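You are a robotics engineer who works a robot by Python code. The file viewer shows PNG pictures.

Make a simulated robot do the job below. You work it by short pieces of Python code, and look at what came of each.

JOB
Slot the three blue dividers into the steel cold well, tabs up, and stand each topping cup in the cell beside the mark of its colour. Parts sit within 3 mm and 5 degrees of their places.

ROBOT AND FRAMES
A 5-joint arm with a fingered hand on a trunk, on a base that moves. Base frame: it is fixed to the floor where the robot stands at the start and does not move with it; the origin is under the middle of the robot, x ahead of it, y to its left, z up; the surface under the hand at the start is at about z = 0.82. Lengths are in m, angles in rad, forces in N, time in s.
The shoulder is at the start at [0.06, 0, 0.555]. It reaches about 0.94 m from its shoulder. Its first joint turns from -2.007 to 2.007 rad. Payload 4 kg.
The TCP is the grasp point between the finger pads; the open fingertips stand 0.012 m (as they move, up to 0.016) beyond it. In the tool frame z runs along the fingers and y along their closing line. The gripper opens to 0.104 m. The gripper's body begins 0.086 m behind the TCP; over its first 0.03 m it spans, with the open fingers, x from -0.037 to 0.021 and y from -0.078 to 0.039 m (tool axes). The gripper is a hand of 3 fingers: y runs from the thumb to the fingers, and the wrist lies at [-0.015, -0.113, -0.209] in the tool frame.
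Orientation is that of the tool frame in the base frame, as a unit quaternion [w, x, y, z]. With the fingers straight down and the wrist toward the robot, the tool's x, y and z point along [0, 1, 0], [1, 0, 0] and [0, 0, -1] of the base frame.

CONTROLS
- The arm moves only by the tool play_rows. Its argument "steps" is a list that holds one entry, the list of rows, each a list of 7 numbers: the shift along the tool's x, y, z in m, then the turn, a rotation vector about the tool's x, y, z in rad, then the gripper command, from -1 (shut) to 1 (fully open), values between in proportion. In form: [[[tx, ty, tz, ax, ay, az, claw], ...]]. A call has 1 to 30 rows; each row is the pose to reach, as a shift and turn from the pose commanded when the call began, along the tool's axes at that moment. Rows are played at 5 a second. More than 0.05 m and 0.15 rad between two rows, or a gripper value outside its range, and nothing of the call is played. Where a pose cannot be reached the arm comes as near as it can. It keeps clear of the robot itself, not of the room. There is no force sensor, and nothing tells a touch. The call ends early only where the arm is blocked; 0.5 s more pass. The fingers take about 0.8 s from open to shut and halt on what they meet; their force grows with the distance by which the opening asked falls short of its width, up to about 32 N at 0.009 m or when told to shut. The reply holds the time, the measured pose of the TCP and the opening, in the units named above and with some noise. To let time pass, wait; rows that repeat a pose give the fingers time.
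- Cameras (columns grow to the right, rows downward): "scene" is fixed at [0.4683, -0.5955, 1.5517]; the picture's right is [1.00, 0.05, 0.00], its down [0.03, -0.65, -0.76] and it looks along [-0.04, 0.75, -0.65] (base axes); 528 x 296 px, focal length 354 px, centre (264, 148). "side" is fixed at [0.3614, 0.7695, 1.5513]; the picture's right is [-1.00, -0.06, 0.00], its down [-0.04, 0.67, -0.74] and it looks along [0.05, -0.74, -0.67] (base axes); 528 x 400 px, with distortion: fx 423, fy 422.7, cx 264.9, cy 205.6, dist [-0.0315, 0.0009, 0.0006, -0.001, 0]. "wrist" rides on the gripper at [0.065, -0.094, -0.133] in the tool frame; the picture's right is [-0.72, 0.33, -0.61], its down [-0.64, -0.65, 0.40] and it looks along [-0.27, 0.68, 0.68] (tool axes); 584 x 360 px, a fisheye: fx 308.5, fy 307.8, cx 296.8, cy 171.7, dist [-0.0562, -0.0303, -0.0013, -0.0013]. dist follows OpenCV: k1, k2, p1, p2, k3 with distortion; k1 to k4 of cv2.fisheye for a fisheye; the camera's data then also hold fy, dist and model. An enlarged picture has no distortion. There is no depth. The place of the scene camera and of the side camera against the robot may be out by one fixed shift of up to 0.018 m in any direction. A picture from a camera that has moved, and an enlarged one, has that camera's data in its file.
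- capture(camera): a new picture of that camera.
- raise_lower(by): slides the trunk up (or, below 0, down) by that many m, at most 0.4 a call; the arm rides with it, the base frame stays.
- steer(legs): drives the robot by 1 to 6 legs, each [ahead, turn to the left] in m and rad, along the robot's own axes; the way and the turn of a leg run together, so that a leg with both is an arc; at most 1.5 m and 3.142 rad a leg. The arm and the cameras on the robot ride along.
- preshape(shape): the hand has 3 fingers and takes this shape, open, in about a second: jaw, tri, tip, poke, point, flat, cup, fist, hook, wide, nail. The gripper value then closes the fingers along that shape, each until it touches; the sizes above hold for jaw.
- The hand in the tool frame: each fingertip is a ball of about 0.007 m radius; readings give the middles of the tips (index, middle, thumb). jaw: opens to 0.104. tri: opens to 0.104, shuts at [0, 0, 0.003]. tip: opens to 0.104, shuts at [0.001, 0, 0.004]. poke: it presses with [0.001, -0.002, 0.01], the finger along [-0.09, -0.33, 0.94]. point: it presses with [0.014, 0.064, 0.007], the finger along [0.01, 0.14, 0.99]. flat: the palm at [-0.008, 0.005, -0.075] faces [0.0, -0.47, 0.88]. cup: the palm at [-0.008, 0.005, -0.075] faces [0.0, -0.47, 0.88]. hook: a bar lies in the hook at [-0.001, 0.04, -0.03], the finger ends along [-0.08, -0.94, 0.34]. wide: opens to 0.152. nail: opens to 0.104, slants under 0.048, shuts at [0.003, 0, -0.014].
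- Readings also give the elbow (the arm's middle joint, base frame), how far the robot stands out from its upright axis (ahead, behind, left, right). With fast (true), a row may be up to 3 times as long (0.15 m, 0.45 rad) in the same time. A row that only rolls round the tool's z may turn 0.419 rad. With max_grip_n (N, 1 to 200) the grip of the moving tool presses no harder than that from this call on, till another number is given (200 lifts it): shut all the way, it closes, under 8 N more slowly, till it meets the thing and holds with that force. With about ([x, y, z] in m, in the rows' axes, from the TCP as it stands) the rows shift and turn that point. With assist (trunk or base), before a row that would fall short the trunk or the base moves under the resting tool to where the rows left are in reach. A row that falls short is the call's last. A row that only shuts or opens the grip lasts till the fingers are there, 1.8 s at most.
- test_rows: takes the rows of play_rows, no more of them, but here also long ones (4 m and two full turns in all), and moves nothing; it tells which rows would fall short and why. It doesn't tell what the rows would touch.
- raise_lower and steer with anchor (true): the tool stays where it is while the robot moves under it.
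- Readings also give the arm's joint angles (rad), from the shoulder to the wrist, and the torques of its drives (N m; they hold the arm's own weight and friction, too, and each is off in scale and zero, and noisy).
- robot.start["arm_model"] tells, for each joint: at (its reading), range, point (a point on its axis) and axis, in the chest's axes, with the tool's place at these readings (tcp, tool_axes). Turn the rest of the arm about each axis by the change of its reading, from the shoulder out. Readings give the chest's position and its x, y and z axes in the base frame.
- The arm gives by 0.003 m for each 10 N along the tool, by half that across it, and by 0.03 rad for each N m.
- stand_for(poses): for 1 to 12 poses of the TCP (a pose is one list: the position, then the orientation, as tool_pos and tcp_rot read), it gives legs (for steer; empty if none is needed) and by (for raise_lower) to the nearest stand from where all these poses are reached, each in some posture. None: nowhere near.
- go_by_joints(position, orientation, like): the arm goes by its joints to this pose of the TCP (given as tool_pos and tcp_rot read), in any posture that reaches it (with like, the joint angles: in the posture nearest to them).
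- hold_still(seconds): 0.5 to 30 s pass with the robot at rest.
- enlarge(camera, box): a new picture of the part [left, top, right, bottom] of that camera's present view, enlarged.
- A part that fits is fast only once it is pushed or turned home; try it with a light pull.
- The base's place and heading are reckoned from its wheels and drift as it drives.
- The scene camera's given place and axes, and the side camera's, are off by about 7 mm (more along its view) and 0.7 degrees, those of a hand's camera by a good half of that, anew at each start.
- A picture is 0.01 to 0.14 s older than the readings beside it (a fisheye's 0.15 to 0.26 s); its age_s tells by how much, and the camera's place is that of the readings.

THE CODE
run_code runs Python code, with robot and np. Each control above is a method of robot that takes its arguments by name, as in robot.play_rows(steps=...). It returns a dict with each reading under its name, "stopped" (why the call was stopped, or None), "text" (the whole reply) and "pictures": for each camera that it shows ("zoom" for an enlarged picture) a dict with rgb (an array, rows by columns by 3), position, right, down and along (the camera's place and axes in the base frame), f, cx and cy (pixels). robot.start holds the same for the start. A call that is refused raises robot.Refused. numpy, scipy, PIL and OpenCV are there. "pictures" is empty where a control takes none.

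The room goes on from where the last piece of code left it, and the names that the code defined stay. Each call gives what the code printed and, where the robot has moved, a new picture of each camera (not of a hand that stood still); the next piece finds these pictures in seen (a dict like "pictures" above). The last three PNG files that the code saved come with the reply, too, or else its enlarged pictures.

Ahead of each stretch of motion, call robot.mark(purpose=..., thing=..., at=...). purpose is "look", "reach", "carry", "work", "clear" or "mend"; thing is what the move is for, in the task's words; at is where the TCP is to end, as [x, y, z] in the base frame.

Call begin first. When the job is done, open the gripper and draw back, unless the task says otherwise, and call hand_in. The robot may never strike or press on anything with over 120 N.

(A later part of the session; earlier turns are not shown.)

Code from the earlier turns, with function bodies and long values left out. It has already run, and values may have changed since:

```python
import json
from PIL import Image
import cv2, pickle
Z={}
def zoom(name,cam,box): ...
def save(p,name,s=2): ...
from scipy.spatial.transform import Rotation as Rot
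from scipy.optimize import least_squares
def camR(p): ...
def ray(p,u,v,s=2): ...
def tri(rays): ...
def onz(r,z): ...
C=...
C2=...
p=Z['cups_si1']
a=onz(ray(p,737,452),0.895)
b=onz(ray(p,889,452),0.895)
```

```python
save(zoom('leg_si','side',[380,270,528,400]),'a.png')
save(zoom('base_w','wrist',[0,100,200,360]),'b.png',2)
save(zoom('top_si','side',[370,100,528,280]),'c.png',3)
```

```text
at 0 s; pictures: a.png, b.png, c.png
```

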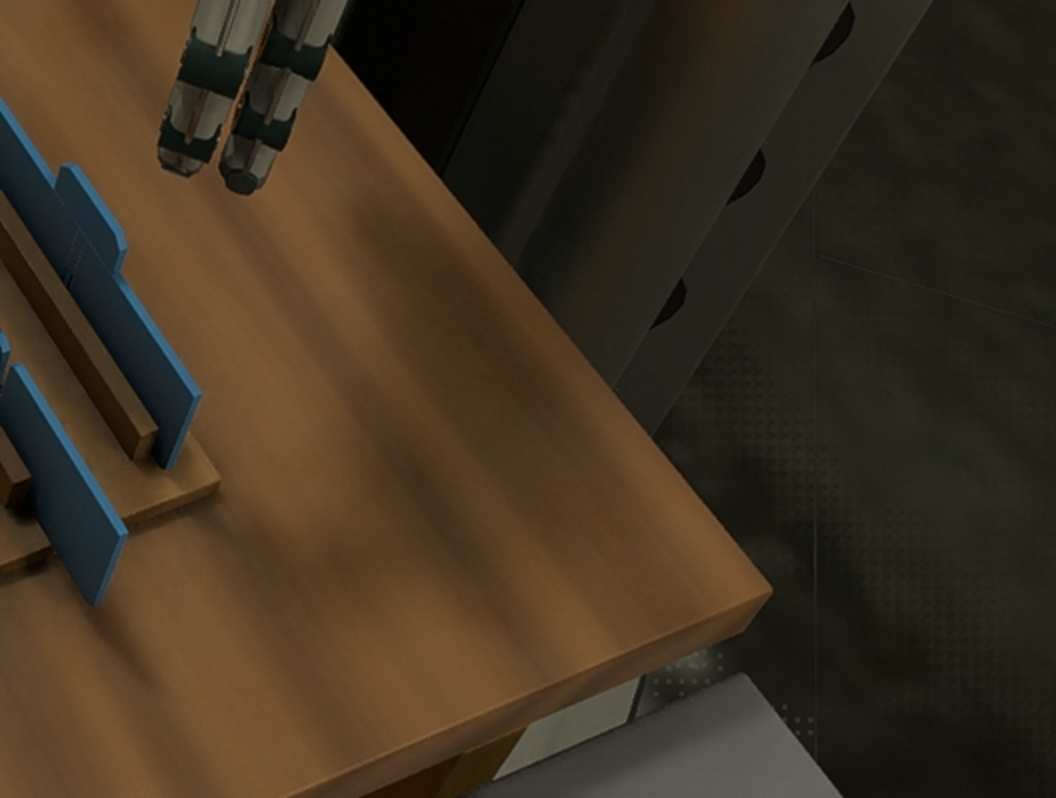

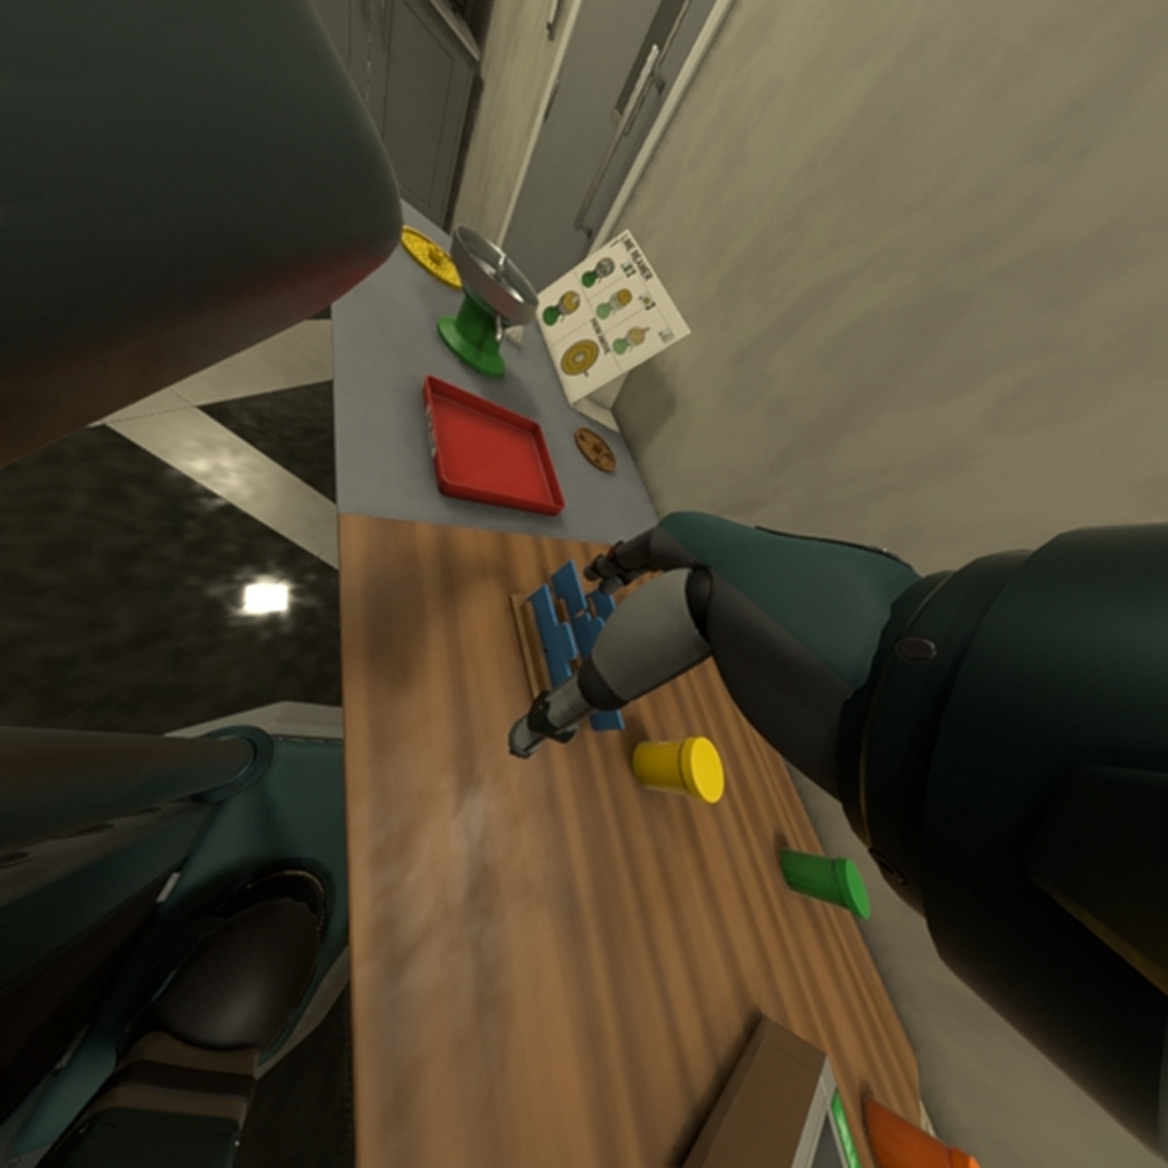

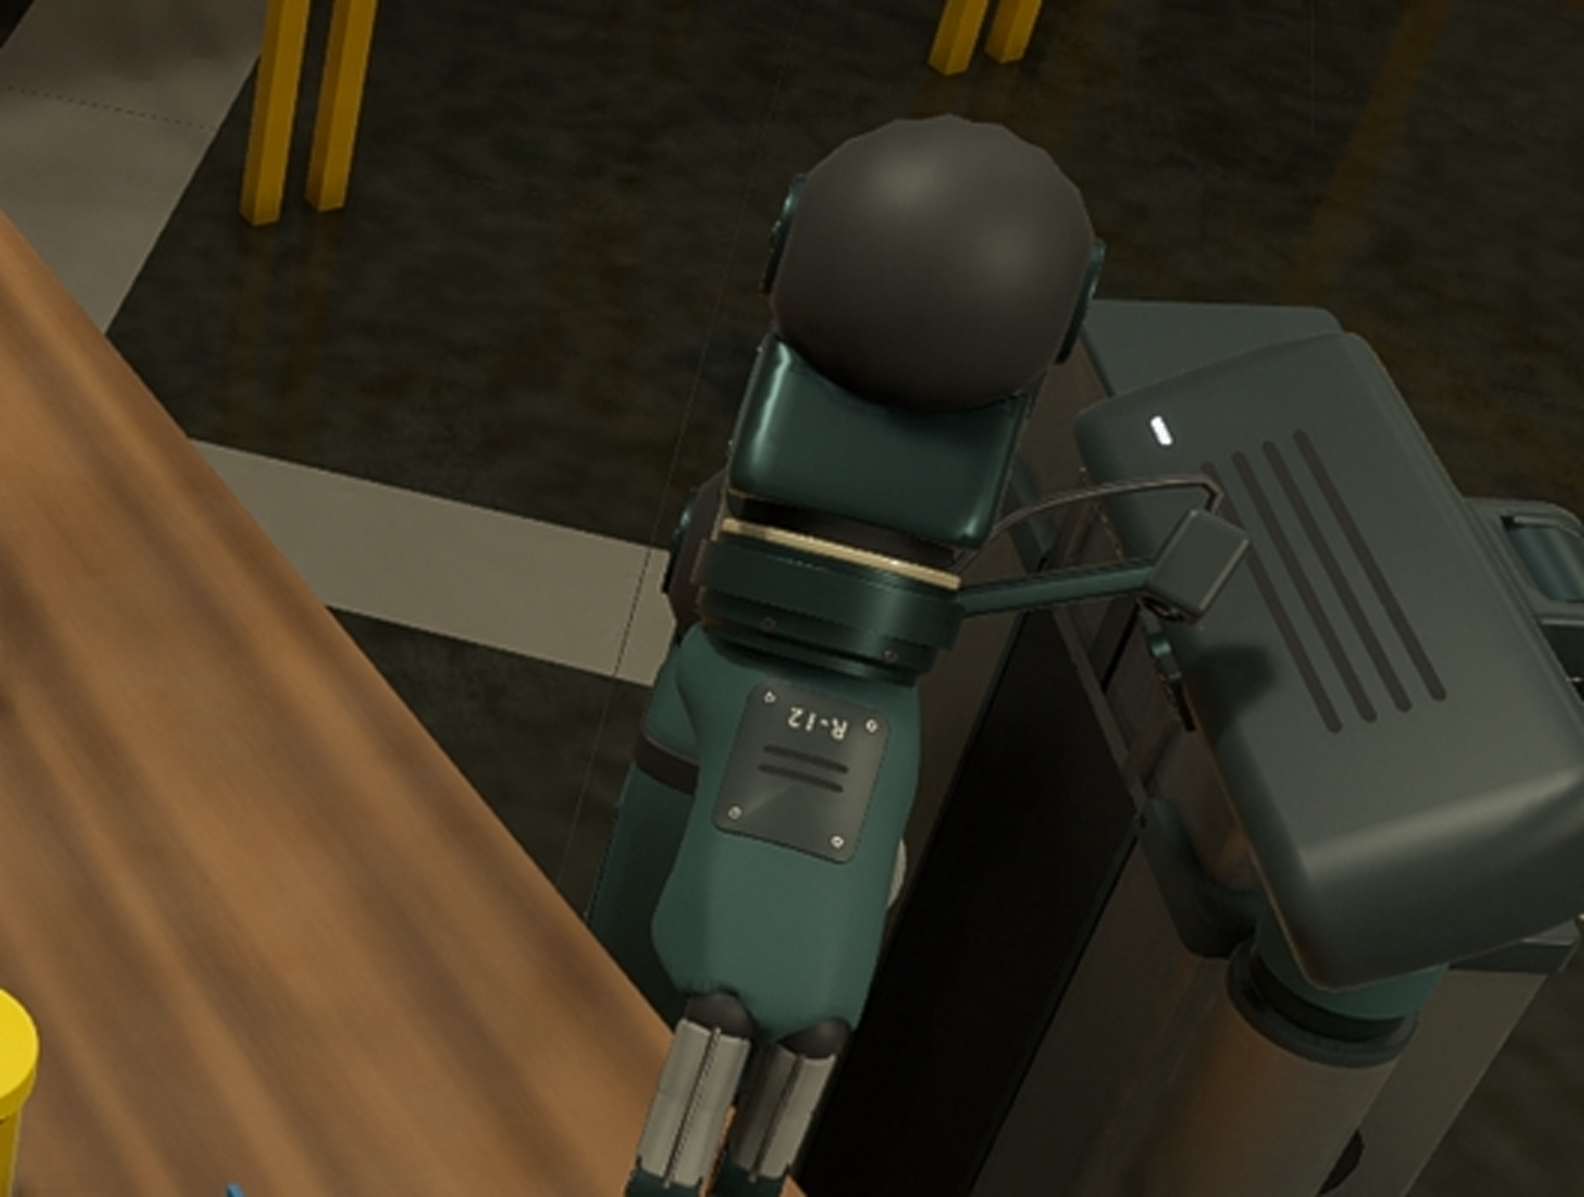

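```python
print({a:b for a,b in Z['base_w'].items() if a!='rgb'})
print({a:b for a,b in Z['rack_w'].items() if a!='rgb'})
print('mast foot',tri([ray(Z['base_w'],235,765),ray(Z['base_sc'],715,535,3)]))
for z in (0.1,0.2,0.3):
    print(z,[onz(ray(Z['base_w'],u,v),z)[:2] for u,v in [(165,737),(280,703),(343,710),(352,1000),(255,1080),(343,740)]])
    print('  side',[onz(ray(Z['leg_si'],u,v),z)[:2] for u,v in [(645,675),(630,720)]])
print('mast top',tri([ray(Z['top_si'],1320,1000,3),ray(Z['all_sc'],255,385,3)]))
print('col top',tri([ray(Z['top_si'],1095,300,3),ray(Z['base_sc'],158,352,3)]))
print('head',tri([ray(Z['top_si'],1160,430,3),ray(Z['all_sc'],259,308,3)]))
for z in (0.79,0.7,0.6): print('leg',z,[onz(ray(Z['leg_si'],u,v),z)[:2] for u,v in [(528,726),(465,755),(495,780)]])
print('gray',onz(ray(Z['leg_si'],745,673),0.80),onz(ray(Z['leg_si'],772,590),0.82))
print('turret',onz(ray(Z['base_sc'],648,790,3),0.455),onz(ray(Z['base_sc'],780,880,3),0.42))
```

```text
{'position': array([0.048 , 0.198 , 1.0875]), 'right': array([0.7909, 0.0456, 0.6102]), 'down': array([ 0.3611, -0.8399, -0.4051]), 'along': array([ 0.4941,  0.5407, -0.6808]), 'f': 136.1, 'cx': 291.8, 'cy': 291.8, 'age_s': 0.192}
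{'position': array([0.048 , 0.198 , 1.0875]), 'right': array([0.7909, 0.0456, 0.6102]), 'down': array([ 0.3611, -0.8399, -0.4051]), 'along': array([ 0.4941,  0.5407, -0.6808]), 'f': 779.1, 'cx': 344.8, 'cy': 110.5, 'age_s': 0.192}
mast foot (array([-0.0524,  0.17  ,  0.4655]), [np.float64(0.0005817384724549141), np.float64(0.0005817384724549059)])
0.1 [array([-0.2292,  0.1965]), array([-0.0993,  0.2759]), array([0.0218, 0.2754]), array([ 0.2507, -0.2269]), array([ 0.1386, -0.2811]), array([0.0497, 0.2101])]
  side [array([-0.3258,  0.042 ]), array([-0.3091,  0.0696])]
0.2 [array([-0.2012,  0.1967]), array([-0.0844,  0.268 ]), array([0.0245, 0.2676]), array([ 0.2302, -0.1839]), array([ 0.1294, -0.2326]), array([0.0495, 0.2089])]
  side [array([-0.2784,  0.0921]), array([-0.2629,  0.1178])]
0.3 [array([-0.1731,  0.1968]), array([-0.0695,  0.2601]), array([0.0271, 0.2597]), array([ 0.2097, -0.1408]), array([ 0.1203, -0.184 ]), array([0.0494, 0.2077])]
  side [array([-0.2311,  0.1422]), array([-0.2167,  0.166 ])]
mast top (array([-0.0779,  0.1787,  0.9283]), [np.float64(0.006201530022419083), np.float64(0.006201530022419003)])
col top (array([-0.0676, -0.1124,  0.9776]), [np.float64(0.006399355298370236), np.float64(0.006399355298370102)])
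head (array([0.0016, 0.1003, 1.075 ]), [np.float64(0.0016477163492239707), np.float64(0.0016477163492238604)])
leg 0.79 [array([0.041 , 0.4061]), array([0.0623, 0.4162]), array([0.0552, 0.4232])]
leg 0.7 [array([0.0032, 0.3632]), array([0.0269, 0.3744]), array([0.019 , 0.3822])]
leg 0.6 [array([-0.0389,  0.3154]), array([-0.0124,  0.328 ]), array([-0.0212,  0.3367])]
gray [-0.0248  0.3904  0.8   ] [-0.0312  0.3738  0.82  ]
turret [-0.0368 -0.0129  0.455 ] [ 0.0496 -0.0488  0.42  ]
at 0 s; pictures: none, as the robot has not moved
```

```python
def q2R(q): return Rot.from_quat([q[1],q[2],q[3],q[0]]).as_matrix()
def R2q(R):
    q=Rot.from_matrix(R).as_quat(); return [float(q[3]),float(q[0]),float(q[1]),float(q[2])]
def Rz(a): c,s=np.cos(a),np.sin(a); return np.array([[c,-s,0],[s,c,0],[0,0,1.]])
def rv(v): return Rot.from_rotvec(v).as_matrix()
CAL={'scene':np.zeros(6),'side':np.zeros(6),'wrist':np.zeros(6)}
def which(p):
    o=np.array(p['position'])
    if np.linalg.norm(o-[0.4683,-0.5955,1.5517])<1e-3: return 'scene'
    if np.linalg.norm(o-[0.3614,0.7695,1.5513])<1e-3: return 'side'
    return 'wrist'
def orth(R):
    u,s,vt=np.linalg.svd(R); return u@vt
def cam(p,cal=None,B=None):
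    """returns origin, R (columns right,down,along) in world W. correction is in the camera's own axes. B=(x,y,th) odom->W"""
    cal=cal or CAL; k=which(p); c=cal[k]
    R=orth(camR(p).T); o=np.array(p['position'],float)+R@c[:3]; R=R@rv(c[3:])
    if k=='wrist':
        B=p.get('B',np.zeros(3)) if B is None else B
        o=Rz(B[2])@o+[B[0],B[1],B[3] if len(B)>3 else 0]; R=Rz(B[2])@R
    return o,R
def proj(p,X,cal=None,B=None):
    o,R=cam(p,cal,B); Y=(np.asarray(X,float)-o)@R
    return np.stack([p['f']*Y[...,0]/Y[...,2]+p['cx'],p['f']*Y[...,1]/Y[...,2]+p['cy']],-1)
def ray(p,u,v,s=2):
    o,R=cam(p); d=R@np.array([(u/s-p['cx'])/p['f'],(v/s-p['cy'])/p['f'],1.0]); return o,d/np.linalg.norm(d)
def rect(p,O,eu,ev,ur,vr,res=0.0002):
    us=np.arange(ur[0],ur[1],res)+res/2; vs=np.arange(vr[1],vr[0],-res)-res/2
    U,V=np.meshgrid(us,vs); X=np.array(O)+U[...,None]*np.array(eu)+V[...,None]*np.array(ev)
    uv=proj(p,X).astype(np.float32)-0.5
    return cv2.remap(np.asarray(p['rgb']),uv[...,0],uv[...,1],cv2.INTER_CUBIC)
def grid(im,ur,vr,res=0.0002,step=0.01):
    im=im.copy()
    for u in np.arange(np.ceil(ur[0]/step)*step,ur[1],step):
        x=int(round((u-ur[0])/res)); im[::6,min(x,im.shape[1]-1)]=(255,255,255); cv2.putText(im,f'{u*1000:.0f}',(x+2,12),0,0.4,(255,255,0),1)
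    for v in np.arange(np.ceil(vr[0]/step)*step,vr[1],step):
        y=int(round((vr[1]-v)/res)); im[min(y,im.shape[0]-1),::6]=(255,255,255); cv2.putText(im,f'{v*1000:.0f}',(2,y-2),0,0.4,(255,255,0),1)
    return im
# bundle with hand-picked points
pts={k:v for k,v in {**C,**C2}.items()}
names=list(pts); X0=np.array([tri([ray(Z[n],u,w) for n,u,w in pts[k][:2]])[0] for k in names])
R0=q2R(robot.start['tcp_rot']); P0=np.array([0.1438,0.2628,0.9533])
tips0=[P0+R0@np.array(t) for t in robot.start['fingertips']]
tipobs=[(0,'f_sc',552,282),(1,'f_sc',608,297),(2,'f_sc',288,532),(0,'f_si',546,642),(1,'f_si',424,606),(0,'rack_w',742,155),(1,'rack_w',828,232)]
groups=[['w_yam','w_jel','w_bean','w_jack'],[k for k in names if k.startswith('l_')],['A_far','A_near','L_far','L_near','B_far','B_near'],list(C2)]
def res(x):
    cal={'scene':x[:6],'side':x[6:12],'wrist':x[12:18]}; sh=x[18:21]; X=x[21:].reshape(-1,3); r=[]
    for i,k in enumerate(names):
        for n,u,v in pts[k]:
            p=Z[n]; dist=np.linalg.norm(X[i]-p['position']); r+=list((proj(p,X[i],cal)-[u/2,v/2])/p['f']*dist/(0.0006 if k in C2 else 0.0003))
    for i,n,u,v in tipobs:
        p=Z[n]; dist=np.linalg.norm(tips0[i]-p['position']); r+=list((proj(p,tips0[i],cal)-[u/2,v/2])/p['f']*dist/0.0015)
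    for g in groups:
        z=np.array([X[names.index(k),2] for k in g]); r+=list((z-z.mean())/0.0002)
    for k,n in (('scene','rack_sc'),('side','rack_si')):
        r+=list((cal[k][:3]-camR(Z[n])@sh)/[0.004,0.004,0.007])+list(cal[k][3:]/0.007)
    r+=list(sh/0.008)+list(cal['wrist'][:3]/0.003)+list(cal['wrist'][3:]/0.005)
    return np.array(r)
s=least_squares(res,np.r_[np.zeros(21),X0.ravel()],x_scale=0.001)
print(s.cost,s.x[:21].reshape(-1,3))
CAL={'scene':s.x[:6],'side':s.x[6:12],'wrist':s.x[12:18]}
PW={k:s.x[21:].reshape(-1,3)[i] for i,k in enumerate(names)}
for k,v in PW.items(): print(k,v)
for i,n,u,v in tipobs: print(i,n,proj(Z[n],tips0[i])*2-[u,v])
wc=np.mean([PW[k] for k in groups[0]],0); d=PW['w_jel']-PW['w_yam']+PW['w_jack']-PW['w_bean']; d2=PW['w_jel']+PW['w_yam']-PW['w_jack']-PW['w_bean']
print(wc,np.degrees(np.arctan2(d[1],d[0])),np.degrees(np.arctan2(d2[1],d2[0])),np.linalg.norm(d)/2,np.linalg.norm(d2)/2)
wa=(np.arctan2(d[1],d[0])+np.arctan2(d2[1],d2[0])-np.pi/2)/2
eu,ev=Rz(wa)[:,0],Rz(wa)[:,1]
ur,vr=(-0.095,0.095),(-0.11,0.11)
a=rect(Z['well_sc1'],wc,eu,ev,ur,vr); b=rect(Z['well_sc2'],wc,eu,ev,ur,vr); a[a.shape[0]//2:]=b[a.shape[0]//2:]
Image.fromarray(grid(a,ur,vr)).save('a.png'); Image.fromarray(grid(rect(Z['well_si1'],wc,eu,ev,ur,vr),ur,vr)).save('b.png')
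ims=[]
for k in 'ALB':
    c=(PW[k+'_far']+PW[k+'_near'])/2; e=PW[k+'_far']-PW[k+'_near']; L=np.linalg.norm(e); e[2]=0; e/=np.linalg.norm(e); n=np.array([e[1],-e[0],0]); print(k,c,L,np.degrees(np.arctan2(n[1],n[0])))
    ims.append(grid(rect(Z['rack_si2'],c+0.0015*n,e,[0,0,1],(-0.1,0.1),(-0.055,0.025)),(-0.1,0.1),(-0.055,0.025)))
Image.fromarray(np.vstack(ims)).save('c.png')
```

```text
14.022094701769856 [[ 0.0091 -0.0036 -0.0075]
 [-0.0021  0.0024 -0.0032]
 [-0.0121 -0.01    0.0015]
 [-0.0065 -0.0023 -0.0019]
 [ 0.0025  0.003   0.0034]
 [ 0.      0.003  -0.0015]
 [ 0.0097 -0.0038  0.0068]]
w_yam [ 0.3426 -0.054   0.8768]
w_jel [ 0.5122 -0.0215  0.8768]
w_bean [ 0.3813 -0.2548  0.8768]
w_jack [ 0.5508 -0.2222  0.8767]
l_yam_o [ 0.3468 -0.0681  0.8775]
l_yam_i [ 0.3764 -0.118   0.8774]
l_jel_o [ 0.5137 -0.0363  0.8774]
l_jel_i [ 0.5041 -0.093   0.8775]
l_bean_o [ 0.3798 -0.2398  0.8775]
l_bean_i [ 0.3893 -0.1832  0.8774]
l_jack_o [ 0.5466 -0.2081  0.8775]
l_jack_i [ 0.5171 -0.1581  0.8774]
A_far [0.1599 0.3455 0.8729]
A_near [0.211  0.2327 0.8729]
L_far [0.1886 0.3915 0.873 ]
L_near [0.2647 0.224  0.8729]
B_far [0.2425 0.3827 0.8729]
B_near [0.2935 0.2702 0.873 ]
r_c1 [0.1432 0.3469 0.8269]
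red [0.3433 0.3626 0.9009]
purple [0.4498 0.4187 0.9009]
white [0.5666 0.4207 0.9009]
yellow [0.3529 0.1963 0.9009]
green [0.6558 0.0731 0.9009]
orange [ 0.708  -0.1518  0.9009]
0 f_sc [0.6088 1.1347]
1 f_sc [5.1417 0.8785]
2 f_sc [ 4.0191 -7.8472]
0 f_si [ 2.6824 -5.5734]
1 f_si [-0.3662  0.4349]
0 rack_w [-7.663   4.8431]
1 rack_w [-3.6309  5.111 ]
[ 0.4467 -0.1381  0.8768] 10.847322578117977 100.90196254566725 0.1726552042604173 0.20442675970653332
A [0.1854 0.2891 0.8729] 0.12377010323977752 24.381254459578685
L [0.2266 0.3078 0.8729] 0.18395974181434846 24.432614097950317
B [0.268  0.3265 0.873 ] 0.12350776708743792 24.353022840688006
at 0 s; pictures: a.png, b.png, c.png
```

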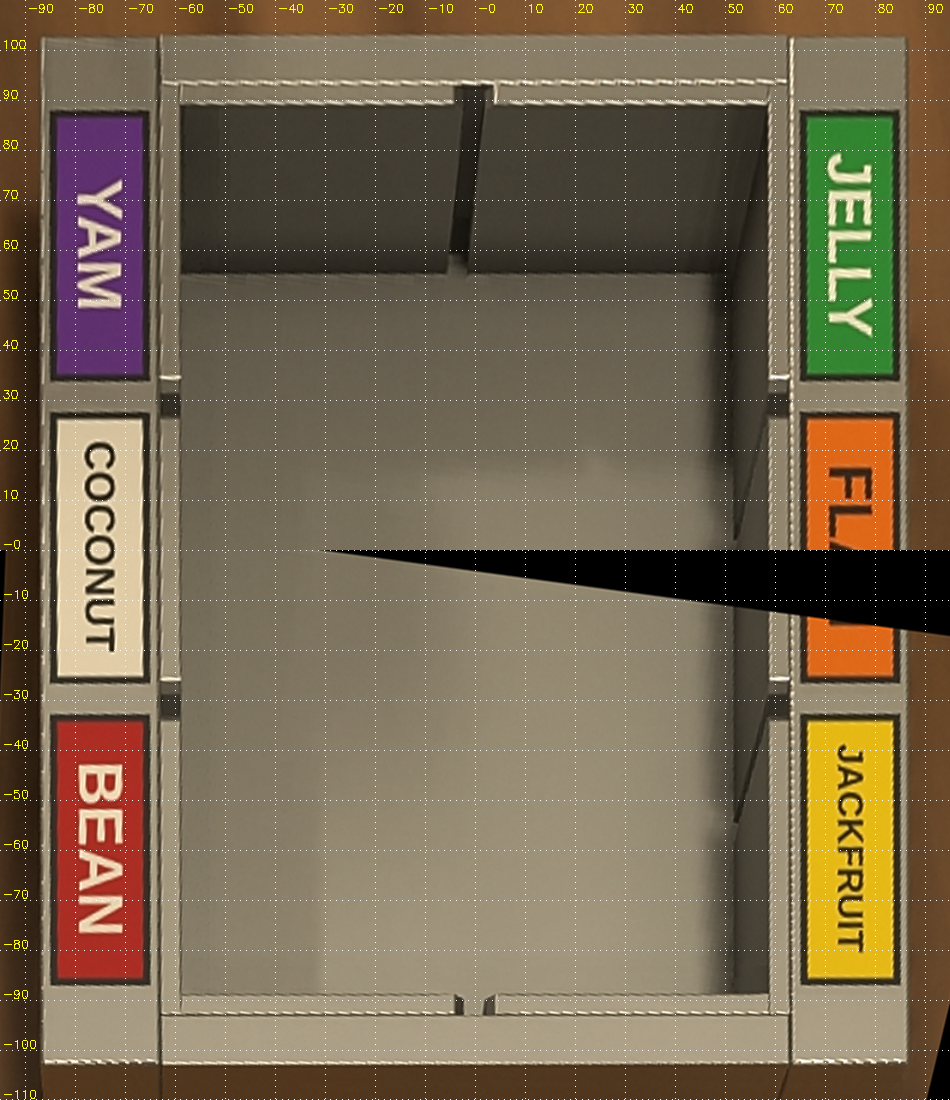

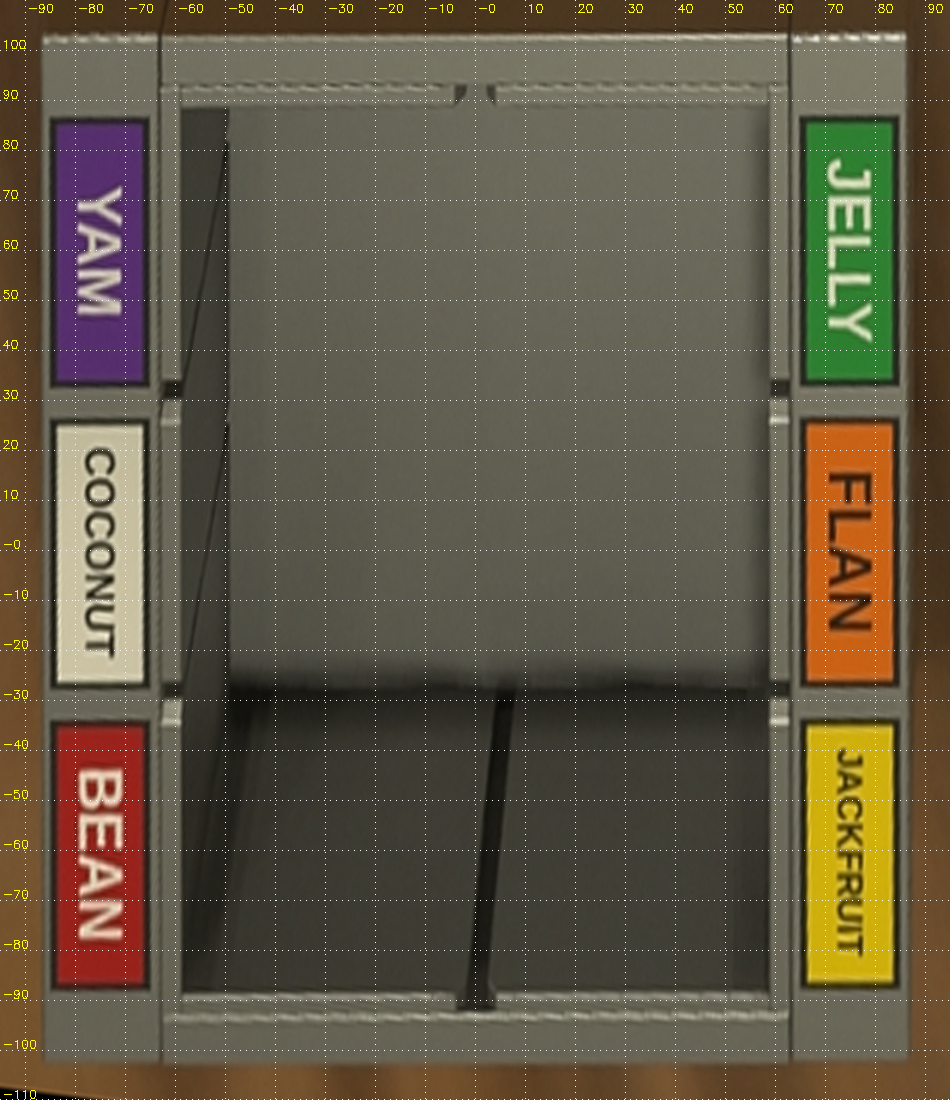

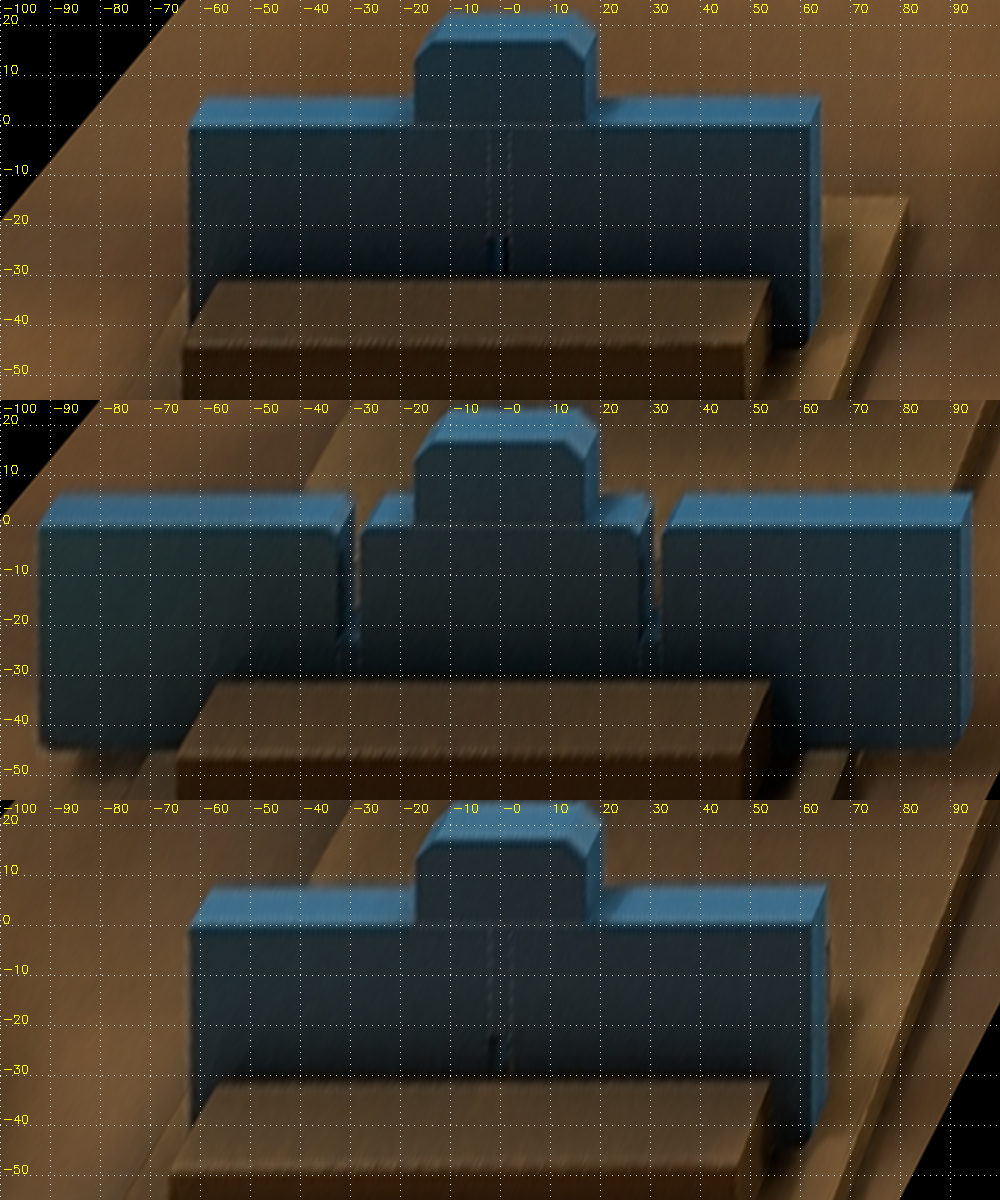

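```python
AM=robot.start['arm_model']; JI=[0,1,3,5,6]
q_ref=np.array(AM['at'])[JI]; pt=np.array(AM['point'])[JI]; ax=np.array(AM['axis'])[JI]; ax/=np.linalg.norm(ax,axis=1)[:,None]
Rt0=orth(np.array(AM['tool_axes']).T); Pt0=np.array(AM['tcp'])
def fk_c(q):
    R=Rt0.copy(); P=Pt0.copy()
    for i in range(4,-1,-1):
        Q=rv(ax[i]*(q[i]-q_ref[i])); R=Q@R; P=Q@(P-pt[i])+pt[i]
    return P,R
AX_T=Rt0.T@ax[4]; WR_T=Rt0.T@(pt[3]-Pt0); print(AX_T,WR_T)
L1=np.linalg.norm(pt[2]-pt[1]); L2=np.linalg.norm(pt[3]-pt[2]); print(L1,L2)
TA=np.radians(24.35)
def toT(p): return Rz(-TA)[:2,:2]@np.array(p)[:2]
def frT(p): return Rz(TA)[:2,:2]@np.array(p)[:2]
def Rtool(yaw,phi=0.,alpha=0.):
    "tool y horizontal at azimuth yaw; phi>0 leans the wrist toward tool +x (left)"
    Rd=np.array([[0,1,0],[1,0,0],[0,0,-1.]])
    return Rz(yaw)@Rd@rv([alpha,0,0])@rv([0,-phi,0])
def azim(R): a=R@AX_T; return np.arctan2(a[1],a[0])
def line(P,R): return np.array(P)+R@WR_T, azim(R)
def standfor(P,R,c0,h):
    "distance to drive along heading h from centre c0 so that the shoulder is on the pose's line"
    W,a=line(P,R); n=np.array([-np.sin(a),np.cos(a)]); e=np.array([np.cos(h),np.sin(h)]); S=np.array(c0)[:2]+0.06*e
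    s=n@(W[:2]-S)/(n@e); S=S+s*e
    return s,np.linalg.norm(W[:2]-S),np.degrees((a-h+np.pi)%(2*np.pi)-np.pi)
for ph in (0,20,25,27,30): print(ph,np.degrees(azim(Rtool(0,np.radians(ph)))))
cen={k:(PW[k+'_far']+PW[k+'_near'])/2 for k in 'ALB'}; ra=np.radians(24.39)
c1=np.array([-0.33,0.002]); h=TA+np.radians(77)
e=np.array([np.cos(h),np.sin(h)])
for nm,P,R in [('pickL',cen['L'],Rtool(ra)),('placeL',wc,Rtool(wa)),('pickA',cen['A']+0.024*Rz(ra)[:,1],Rtool(ra,np.radians(26))),('pickB',cen['B']+0.024*Rz(ra)[:,1],Rtool(ra,np.radians(26)))]:
    s,r,j=standfor(P,R,c1,h); print(nm,s,r,j,toT(c1+s*e))
for sg in (1,-1):
    c=frT([-0.21,-0.8]); h2=TA+np.radians(103); s,r,j=standfor(wc+sg*0.03*ev-0.024*eu,Rtool(wa+np.pi/2,np.radians(26)),c,h2); print(s,r,j,toT(c+s*np.array([np.cos(h2),np.sin(h2)])))
for n,u,v in [('all_sc',404,364),('all_si',1467,1096),('all_si',888,388)]: print(toT(onz(ray(Z[n],u,v,3),0.822)))
r=robot.stand_for(poses=[list(map(float,cen['L']+[0,0,0.005]))+R2q(Rtool(ra))]); print(r['text'])
r=robot.test_rows(steps=[[[0,0,-0.03,0,0,0,1],[0.003,0,-0.03,0,0,0,1],[0.01,0,-0.03,0,0,0,1],[0.03,0,-0.03,0,0,0,1]]]); print(r['text'])
```

```text
[-0.0001  0.6018  0.7987] [-0.0151 -0.1134 -0.2093]
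0.34142381287777807 0.3565689133954333
0 -0.005325534008126607
20 -24.418658016066967
25 -29.29149632346209
27 -31.073762350756066
30 -33.571241658242556
pickL -0.02557723285938499 0.5120255239453568 -76.96532553400813 [-0.3056  0.113 ]
placeL -0.3592376741724355 0.6204346394301044 -90.48068297211552 [-0.3806 -0.2121]
pickA 0.3261632954328757 0.44826554676934105 -107.15448523289712 [-0.2264  0.4557]
pickB 0.37383350067223714 0.5406649247183767 -107.15448523289712 [-0.2157  0.5021]
-0.08446224374371751 0.6310903371079699 -56.66984267100452 [-0.191  -0.8823]
-0.12057899486413153 0.5990757505758605 -56.66984267100452 [-0.1829 -0.9175]
[0.1341 0.3381]
[0.1363 0.3444]
[ 0.1417 -0.526 ]
legs: [[0.0, -0.244], [-0.3092, 0.0], [0.0, 0.244]]
by: 0.2
would fall short: row 3, 4 (row 3: the arm can't take that pose from this posture; short by 0.007 m and 0.0 rad; no clear posture reaches the last pose from here; with assist the robot looks for a place from which the rows are in reach)
fingertips at the last pose, as now bent (base frame): [[0.131, 0.329, 0.981], [0.147, 0.324, 0.98], [0.094, 0.218, 0.982]]
at 0 s; pictures: scene, wrist, side
```

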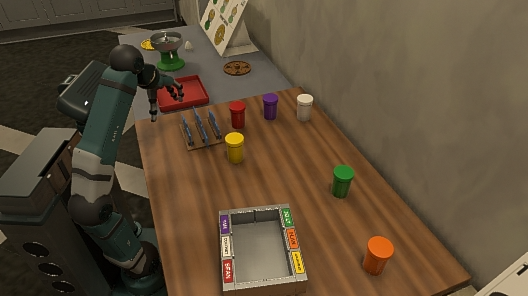

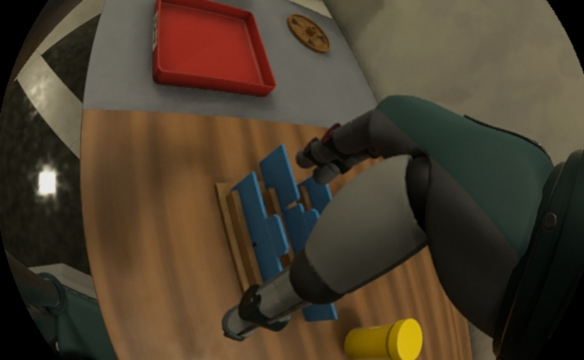

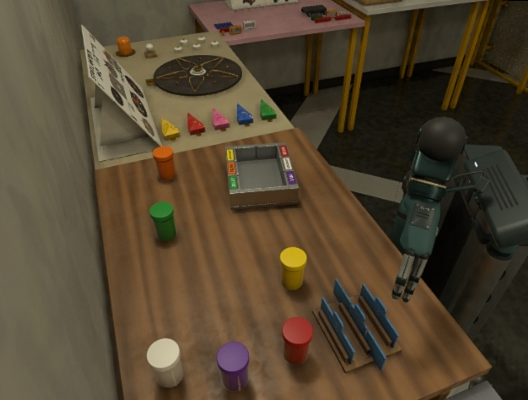

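```python
def sim(b,legs):
    x,y,h=b
    for s,t in legs:
        c=s if abs(t)<1e-6 else s*np.sin(t/2)/(t/2)
        x+=c*np.cos(h+t/2); y+=c*np.sin(h+t/2); h+=t
    return np.array([x,y,h])
ST=dict(robot.start)
def upd(r):
    for k,v in r.items():
        if k not in('pictures',): ST[k]=v
    return r
def show(r=None):
    r=r or ST
    for k in ('stopped','t','tool_pos','tcp_rot','finger_gap','joint angles','robot x, y, heading','chest position','stands out'):
        if k in r: print(k,r[k],end='; ')
    print()
b0=np.array(ST['robot x, y, heading']); h1=TA+np.radians(75)
def f(x):
    b=sim(b0,[[x[0],0],[x[1],h1-b0[2]]]); return [standfor(cen['L'],Rtool(ra),b,h1)[0],toT(b)[0]+0.31]
x=least_squares(f,[-0.3,-0.03]).x; legs=[[float(x[0]),0.0],[float(x[1]),float(h1-b0[2])]]; print(legs,sim(b0,legs))
robot.mark(purpose='reach',thing='long blue divider',at=[float(v) for v in cen['L']+[0,0,0.008]])
r=upd(robot.steer(legs=legs)); print(r['text'])
if not r['stopped']:
    r=upd(robot.raise_lower(by=0.4)); print(r['text'])
```

```text
[[-0.30851733666772263, 0.0], [-0.03866104621336525, 1.7329846118563665]] [-0.3292 -0.0244  1.734 ]
t: 6.2
tool_pos: [-0.6185, 0.0553, 0.9537]
tcp_rot: [-0.001, -0.654, 0.757, -0.001]
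finger_gap: 0.1037
shape: jaw
fingertips: [[0.0059, 0.0573, 0.0035], [-0.0117, 0.059, 0.0043], [0.0002, -0.0598, 0.0016]]
joint angles: [-1.208, -0.311, 0.0, 1.114, 0.0, 1.693, 0.007]
joint torques: [0.33, -1.44, -0.66, -5.93, 0.06, -0.79, -0.01]
elbow: [-0.278, 0.0241, 0.8893]
trunk travel left (down, up): [-0.068, 0.922]
robot x, y, heading: [-0.3319, -0.0213, 1.792]
stands out: [0.286, 0.286, 0.333, 0.326]
chest position: [-0.332, -0.0258, 0.5554]
chest axes: [[-0.2222, 0.975, -0.0001], [-0.975, -0.2222, -0.0001], [-0.0001, 0.0001, 1.0]]
t: 11.6
tool_pos: [-0.6185, 0.0553, 1.3524]
tcp_rot: [-0.002, -0.655, 0.756, -0.002]
finger_gap: 0.1037
shape: jaw
fingertips: [[0.0059, 0.0573, 0.0035], [-0.0117, 0.059, 0.0043], [0.0002, -0.0598, 0.0016]]
joint angles: [-1.21, -0.311, 0.0, 1.115, 0.0, 1.691, 0.007]
joint torques: [-0.04, -1.57, -0.61, -6.07, 0.02, -0.64, -0.02]
elbow: [-0.2771, 0.0238, 1.2894]
trunk travel left (down, up): [-0.468, 0.522]
robot x, y, heading: [-0.3319, -0.0213, 1.792]
stands out: [0.286, 0.286, 0.333, 0.326]
chest position: [-0.331, -0.0261, 0.9536]
chest axes: [[-0.222, 0.975, 0.0001], [-0.975, -0.222, 0.0], [0.0, -0.0001, 1.0]]
at 12 s; pictures: scene, wrist, side
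```

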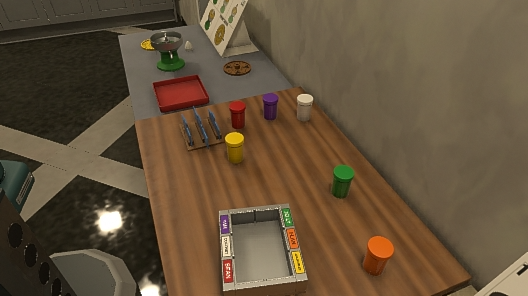

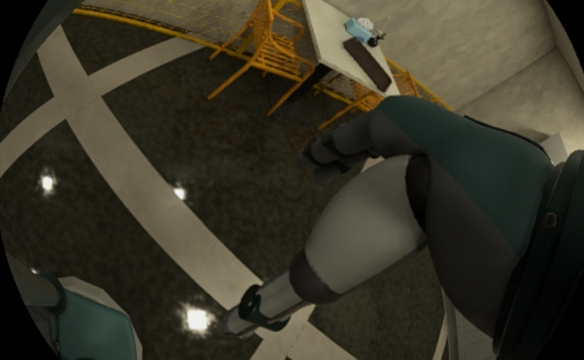

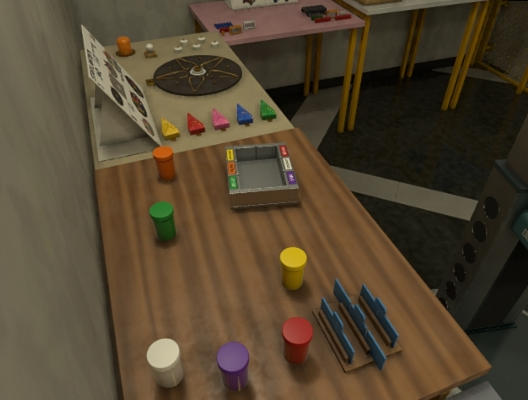

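```python
def chest():
    a=np.array(ST['chest axes']); h=np.arctan2(a[0,1]-a[1,0],a[0,0]+a[1,1]); return np.array(ST['chest position']),h
def qnow(): return np.array(ST['joint angles'])[JI]
def fk(q,ch=None):
    c,h=ch or chest(); P,R=fk_c(q); return c+Rz(h)@P,Rz(h)@R
def meas(): return np.array(ST['tool_pos']),q2R(ST['tcp_rot'])
def pr(R):
    "pitch of the roll axis and roll angle that give orientation R"
    a=R@AX_T; th=np.arccos(a[2]); ps=np.arctan2(a[1],a[0])
    q=np.array([0,0.3,1.0,th-1.3,0.]); P,R1=fk_c(q); a1=R1@AX_T
    q[3]+=th-np.arccos(a1[2]); P,R1=fk_c(q); R1=Rz(ps-azim(R1))@R1
    return q[1]+q[2]+q[3],float(Rot.from_matrix(R1.T@R).as_rotvec()@AX_T)
def ik(P,th,ro,ch=None,q0=None):
    c,h=ch or chest()
    if q0 is None:
        d=Rz(-h)@(np.array(P)-c)-[0.06,0,0]; q0=np.array([-np.arctan2(d[1],d[0]),0.6,1.3])
    f=lambda x: fk(np.array([x[0],x[1],x[2],th-x[1]-x[2],ro]),(c,h))[0]-P
    s=least_squares(f,q0[:3]); x=s.x
    assert s.cost<1e-9,('unreachable',P,s.cost)
    return np.array([x[0],x[1],x[2],th-x[1]-x[2],ro])
def gv(gap): return float(np.clip(gap/0.052-1,-1,1))
def rows_from(poses,grips,ref=None):
    P0,R0=ref or CMD
    return [[float(v) for v in np.r_[R0.T@(P-P0),Rot.from_matrix(R0.T@R).as_rotvec(),g]] for (P,R),g in zip(poses,grips)]
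def resample(dense,step=0.046,ang=0.135,ease=True):
    "dense: list of poses; returns indices-free list of poses with eased spacing"
    d=[0]+[max(np.linalg.norm(b[0]-a[0])/step,np.linalg.norm(Rot.from_matrix(a[1].T@b[1]).as_rotvec())/ang) for a,b in zip(dense,dense[1:])]
    s=np.cumsum(d); T=s[-1]
    n=max(1,int(np.ceil(T+(0.9 if ease and T>1.5 else 0))))
    w=np.ones(n)
    if ease and n>=3: w[0]=0.6; w[-1]=0.5
    t=np.cumsum(w)/w.sum()*T; out=[]
    for x in t:
        i=min(max(np.searchsorted(s,x),1),len(s)-1); f=np.clip((x-s[i-1])/max(s[i]-s[i-1],1e-12),0,1); a,b=dense[i-1],dense[i]
        out.append((a[0]+f*(b[0]-a[0]),a[1]@rv(f*Rot.from_matrix(a[1].T@b[1]).as_rotvec())))
    return out
LOG=[]
def play(poses,grips,test=True,**kw):
    global CMD,GRIP
    if np.isscalar(grips): grips=[grips]*len(poses)
    for i in range(0,len(poses),30):
        rows=rows_from(poses[i:i+30],grips[i:i+30])
        if test:
            t=robot.test_rows(steps=[rows])['text']
            if 'would fall short' in t: print('TEST:',t); return None
        r=upd(robot.play_rows(steps=[rows],**kw)); CMD=poses[i:i+30][-1]; GRIP=grips[i:i+30][-1]
        P,R=meas(); LOG.append((ST['t'],P,R,qnow(),chest()))
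        print('t',ST['t'],'rows',len(rows),'stopped',r['stopped'],'pos',P,'err mm',(P-CMD[0])*1000,'rot err',Rot.from_matrix(R@CMD[1].T).as_rotvec(),'gap',ST['finger_gap'])
        if r['stopped']: print(r['text']); return None
    return r
print(fk(qnow())[0],meas()[0])
CMD=fk(qnow()); GRIP=1.0
qa=qnow(); th,ro=pr(Rtool(ra)); print(th,ro)
qb=ik(cen['L']+[0,0,0.075],th,ro); print(qb,np.degrees(azim(fk(qb)[1])))
dense=[]
for t in np.linspace(0,1,120):
    q=qa+(qb-qa)*np.array([1-(1-t)**1.6,t**1.3,t**1.3,t**1.3,t]); dense.append(fk(q))
ps=resample(dense); print(len(ps)); print(np.array([np.r_[toT(p[0]),p[0][2]] for p in ps]))
gs=list(np.linspace(1,gv(0.030),len(ps)))
print(robot.test_rows(steps=[rows_from(ps[:30],gs[:30])])['text'])
```

```text
[-0.6186  0.0547  1.3521] [-0.6185  0.0553  1.3524]
2.4958499347512197 -0.0003068837104001229
[ 1.3691  0.429   1.5004  0.5664 -0.0003] 24.38399878805229
29
[[-0.5322  0.3257  1.3508]
 [-0.5158  0.3612  1.3474]
 [-0.4953  0.3967  1.343 ]
 [-0.4698  0.4312  1.3377]
 [-0.4392  0.4637  1.3314]
 [-0.4047  0.4924  1.3245]
 [-0.3672  0.5167  1.317 ]
 [-0.3272  0.5364  1.3089]
 [-0.2853  0.5515  1.3003]
 [-0.2421  0.5619  1.291 ]
 [-0.1982  0.5676  1.2812]
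 [-0.154   0.5687  1.2708]
 [-0.1102  0.5655  1.2598]
 [-0.067   0.558   1.2481]
 [-0.0248  0.5467  1.2358]
 [ 0.0159  0.5316  1.2228]
 [ 0.055   0.513   1.209 ]
 [ 0.0921  0.4914  1.1945]
 [ 0.1271  0.467   1.179 ]
 [ 0.1597  0.44    1.1627]
 [ 0.1899  0.411   1.1452]
 [ 0.2175  0.3802  1.1266]
 [ 0.2424  0.348   1.1066]
 [ 0.2647  0.315   1.0849]
 [ 0.2843  0.2817  1.0611]
 [ 0.3013  0.249   1.0347]
 [ 0.3158  0.2183  1.0046]
 [ 0.328   0.1934  0.9689]
 [ 0.3334  0.187   0.9479]]
every row is in reach
fingertips at the last pose, as now bent (base frame): [[0.277, 0.337, 0.947], [0.285, 0.322, 0.946], [0.173, 0.284, 0.948]]
at 12 s; pictures: scene, wrist, side
```

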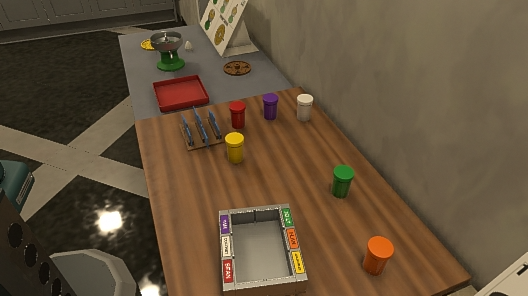

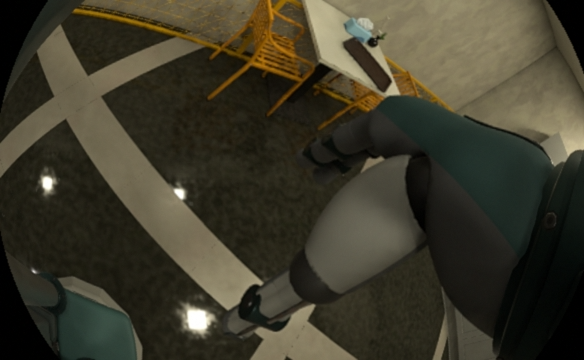

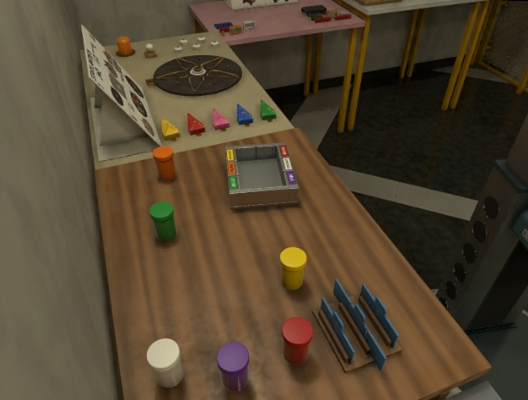

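```python
r=play(ps,gs,test=False); print(r['text'])
```

```text
t 17.8 rows 29 stopped None pos [0.2253 0.308  0.9503] err mm [-1.321   0.2302  2.3874] rot err [ 0.0024 -0.0039 -0.001 ] gap 0.0307
t: 17.8
tool_pos: [0.2253, 0.308, 0.9503]
tcp_rot: [0.001, 0.542, 0.84, 0.002]
finger_gap: 0.0307
shape: jaw
fingertips: [[0.0065, 0.0217, 0.0037], [-0.0108, 0.0219, 0.0042], [-0.0008, -0.0227, 0.002]]
joint angles: [1.368, 0.424, 0.0, 1.503, 0.0, 0.565, 0.002]
joint torques: [0.48, -17.81, -0.64, -8.32, 0.06, -0.8, -0.03]
elbow: [-0.1866, 0.1044, 1.2479]
joints allow a turn about the tool's z of: [0.0, 0.0]
trunk travel left (down, up): [-0.468, 0.522]
robot x, y, heading: [-0.3319, -0.0213, 1.792]
stands out: [0.286, 0.286, 0.326, 0.68]
chest position: [-0.331, -0.026, 0.9535]
chest axes: [[-0.222, 0.975, 0.0], [-0.975, -0.222, 0.0001], [0.0001, 0.0, 1.0]]
at 18 s; pictures: scene, wrist, side
```

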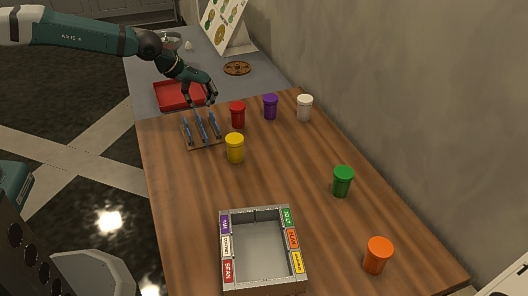

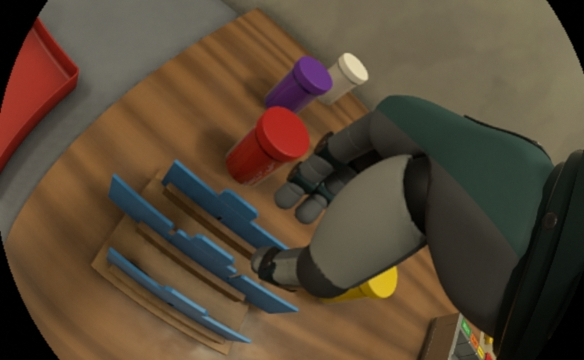

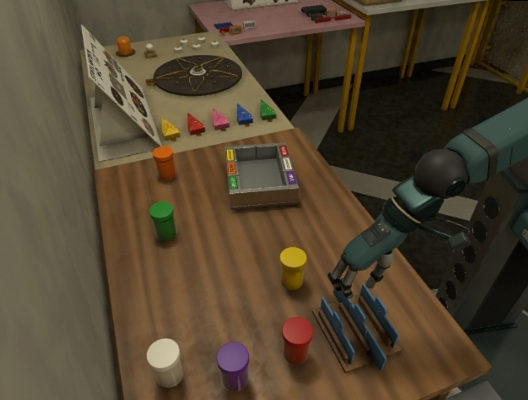

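```python
def zoom(name,camn,box):
    r=robot.enlarge(camera=camn,box=[int(round(b)) for b in box]); p=dict(r['pictures']['zoom']); p['tool']=meas(); p['tips']=np.array(ST['fingertips']); p['B']=BW.copy(); Z[name]=p; return p
BW=np.zeros(4)
def toW(P,B=None):
    B=BW if B is None else B; return np.asarray(P)@Rz(B[2]).T+[B[0],B[1],B[3]]
def toO(P,B=None):
    B=BW if B is None else B; return (np.asarray(P)-[B[0],B[1],B[3]])@Rz(B[2])
def tipsW(p,B=None):
    P,R=p['tool']; return toW(P+p['tips']@R.T,p['B'] if B is None else B)
def draw(p,name,pts=None,segs=None,s=2,circ=None,B=None):
    im=cv2.resize(np.asarray(p['rgb']),None,fx=s,fy=s,interpolation=cv2.INTER_CUBIC)
    if segs is not None:
        for a,b in segs:
            u=proj(p,np.array([a,b]),B=B)*s-0.5
            if np.abs(u).max()<1e4: cv2.line(im,tuple((u[0]*16).astype(int)),tuple((u[1]*16).astype(int)),(255,255,0),1,cv2.LINE_AA,4)
    if pts is not None:
        for u in proj(p,np.array(pts),B=B)*s-0.5: cv2.drawMarker(im,tuple(np.round(u).astype(int)),(0,255,0),0,9,1)
    if circ is not None:
        o,R=cam(p,B=B)
        for X,rad in circ:
            u=proj(p,X,B=B)*s-0.5; cv2.circle(im,tuple(np.round(u).astype(int)),int(rad*p['f']*s/((X-o)@R[:,2])),(0,255,255),1,cv2.LINE_AA)
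    if name: Image.fromarray(im).save(name)
    return im
kp=[PW[k] for k in ['A_far','A_near','L_far','L_near','B_far','B_near','red','purple','white','yellow']]
for nm,c,box,fn in [('h1_sc','scene',[160,80,248,130],'a.png'),('h1_si','side',[315,250,403,316],'b.png'),('h1_w','wrist',[100,130,340,355],'c.png')]:
    p=zoom(nm,c,box); draw(p,fn,pts=kp,circ=[(t,0.007) for t in tipsW(p)])
```

```text
at 18 s; pictures: a.png, b.png, c.png
```

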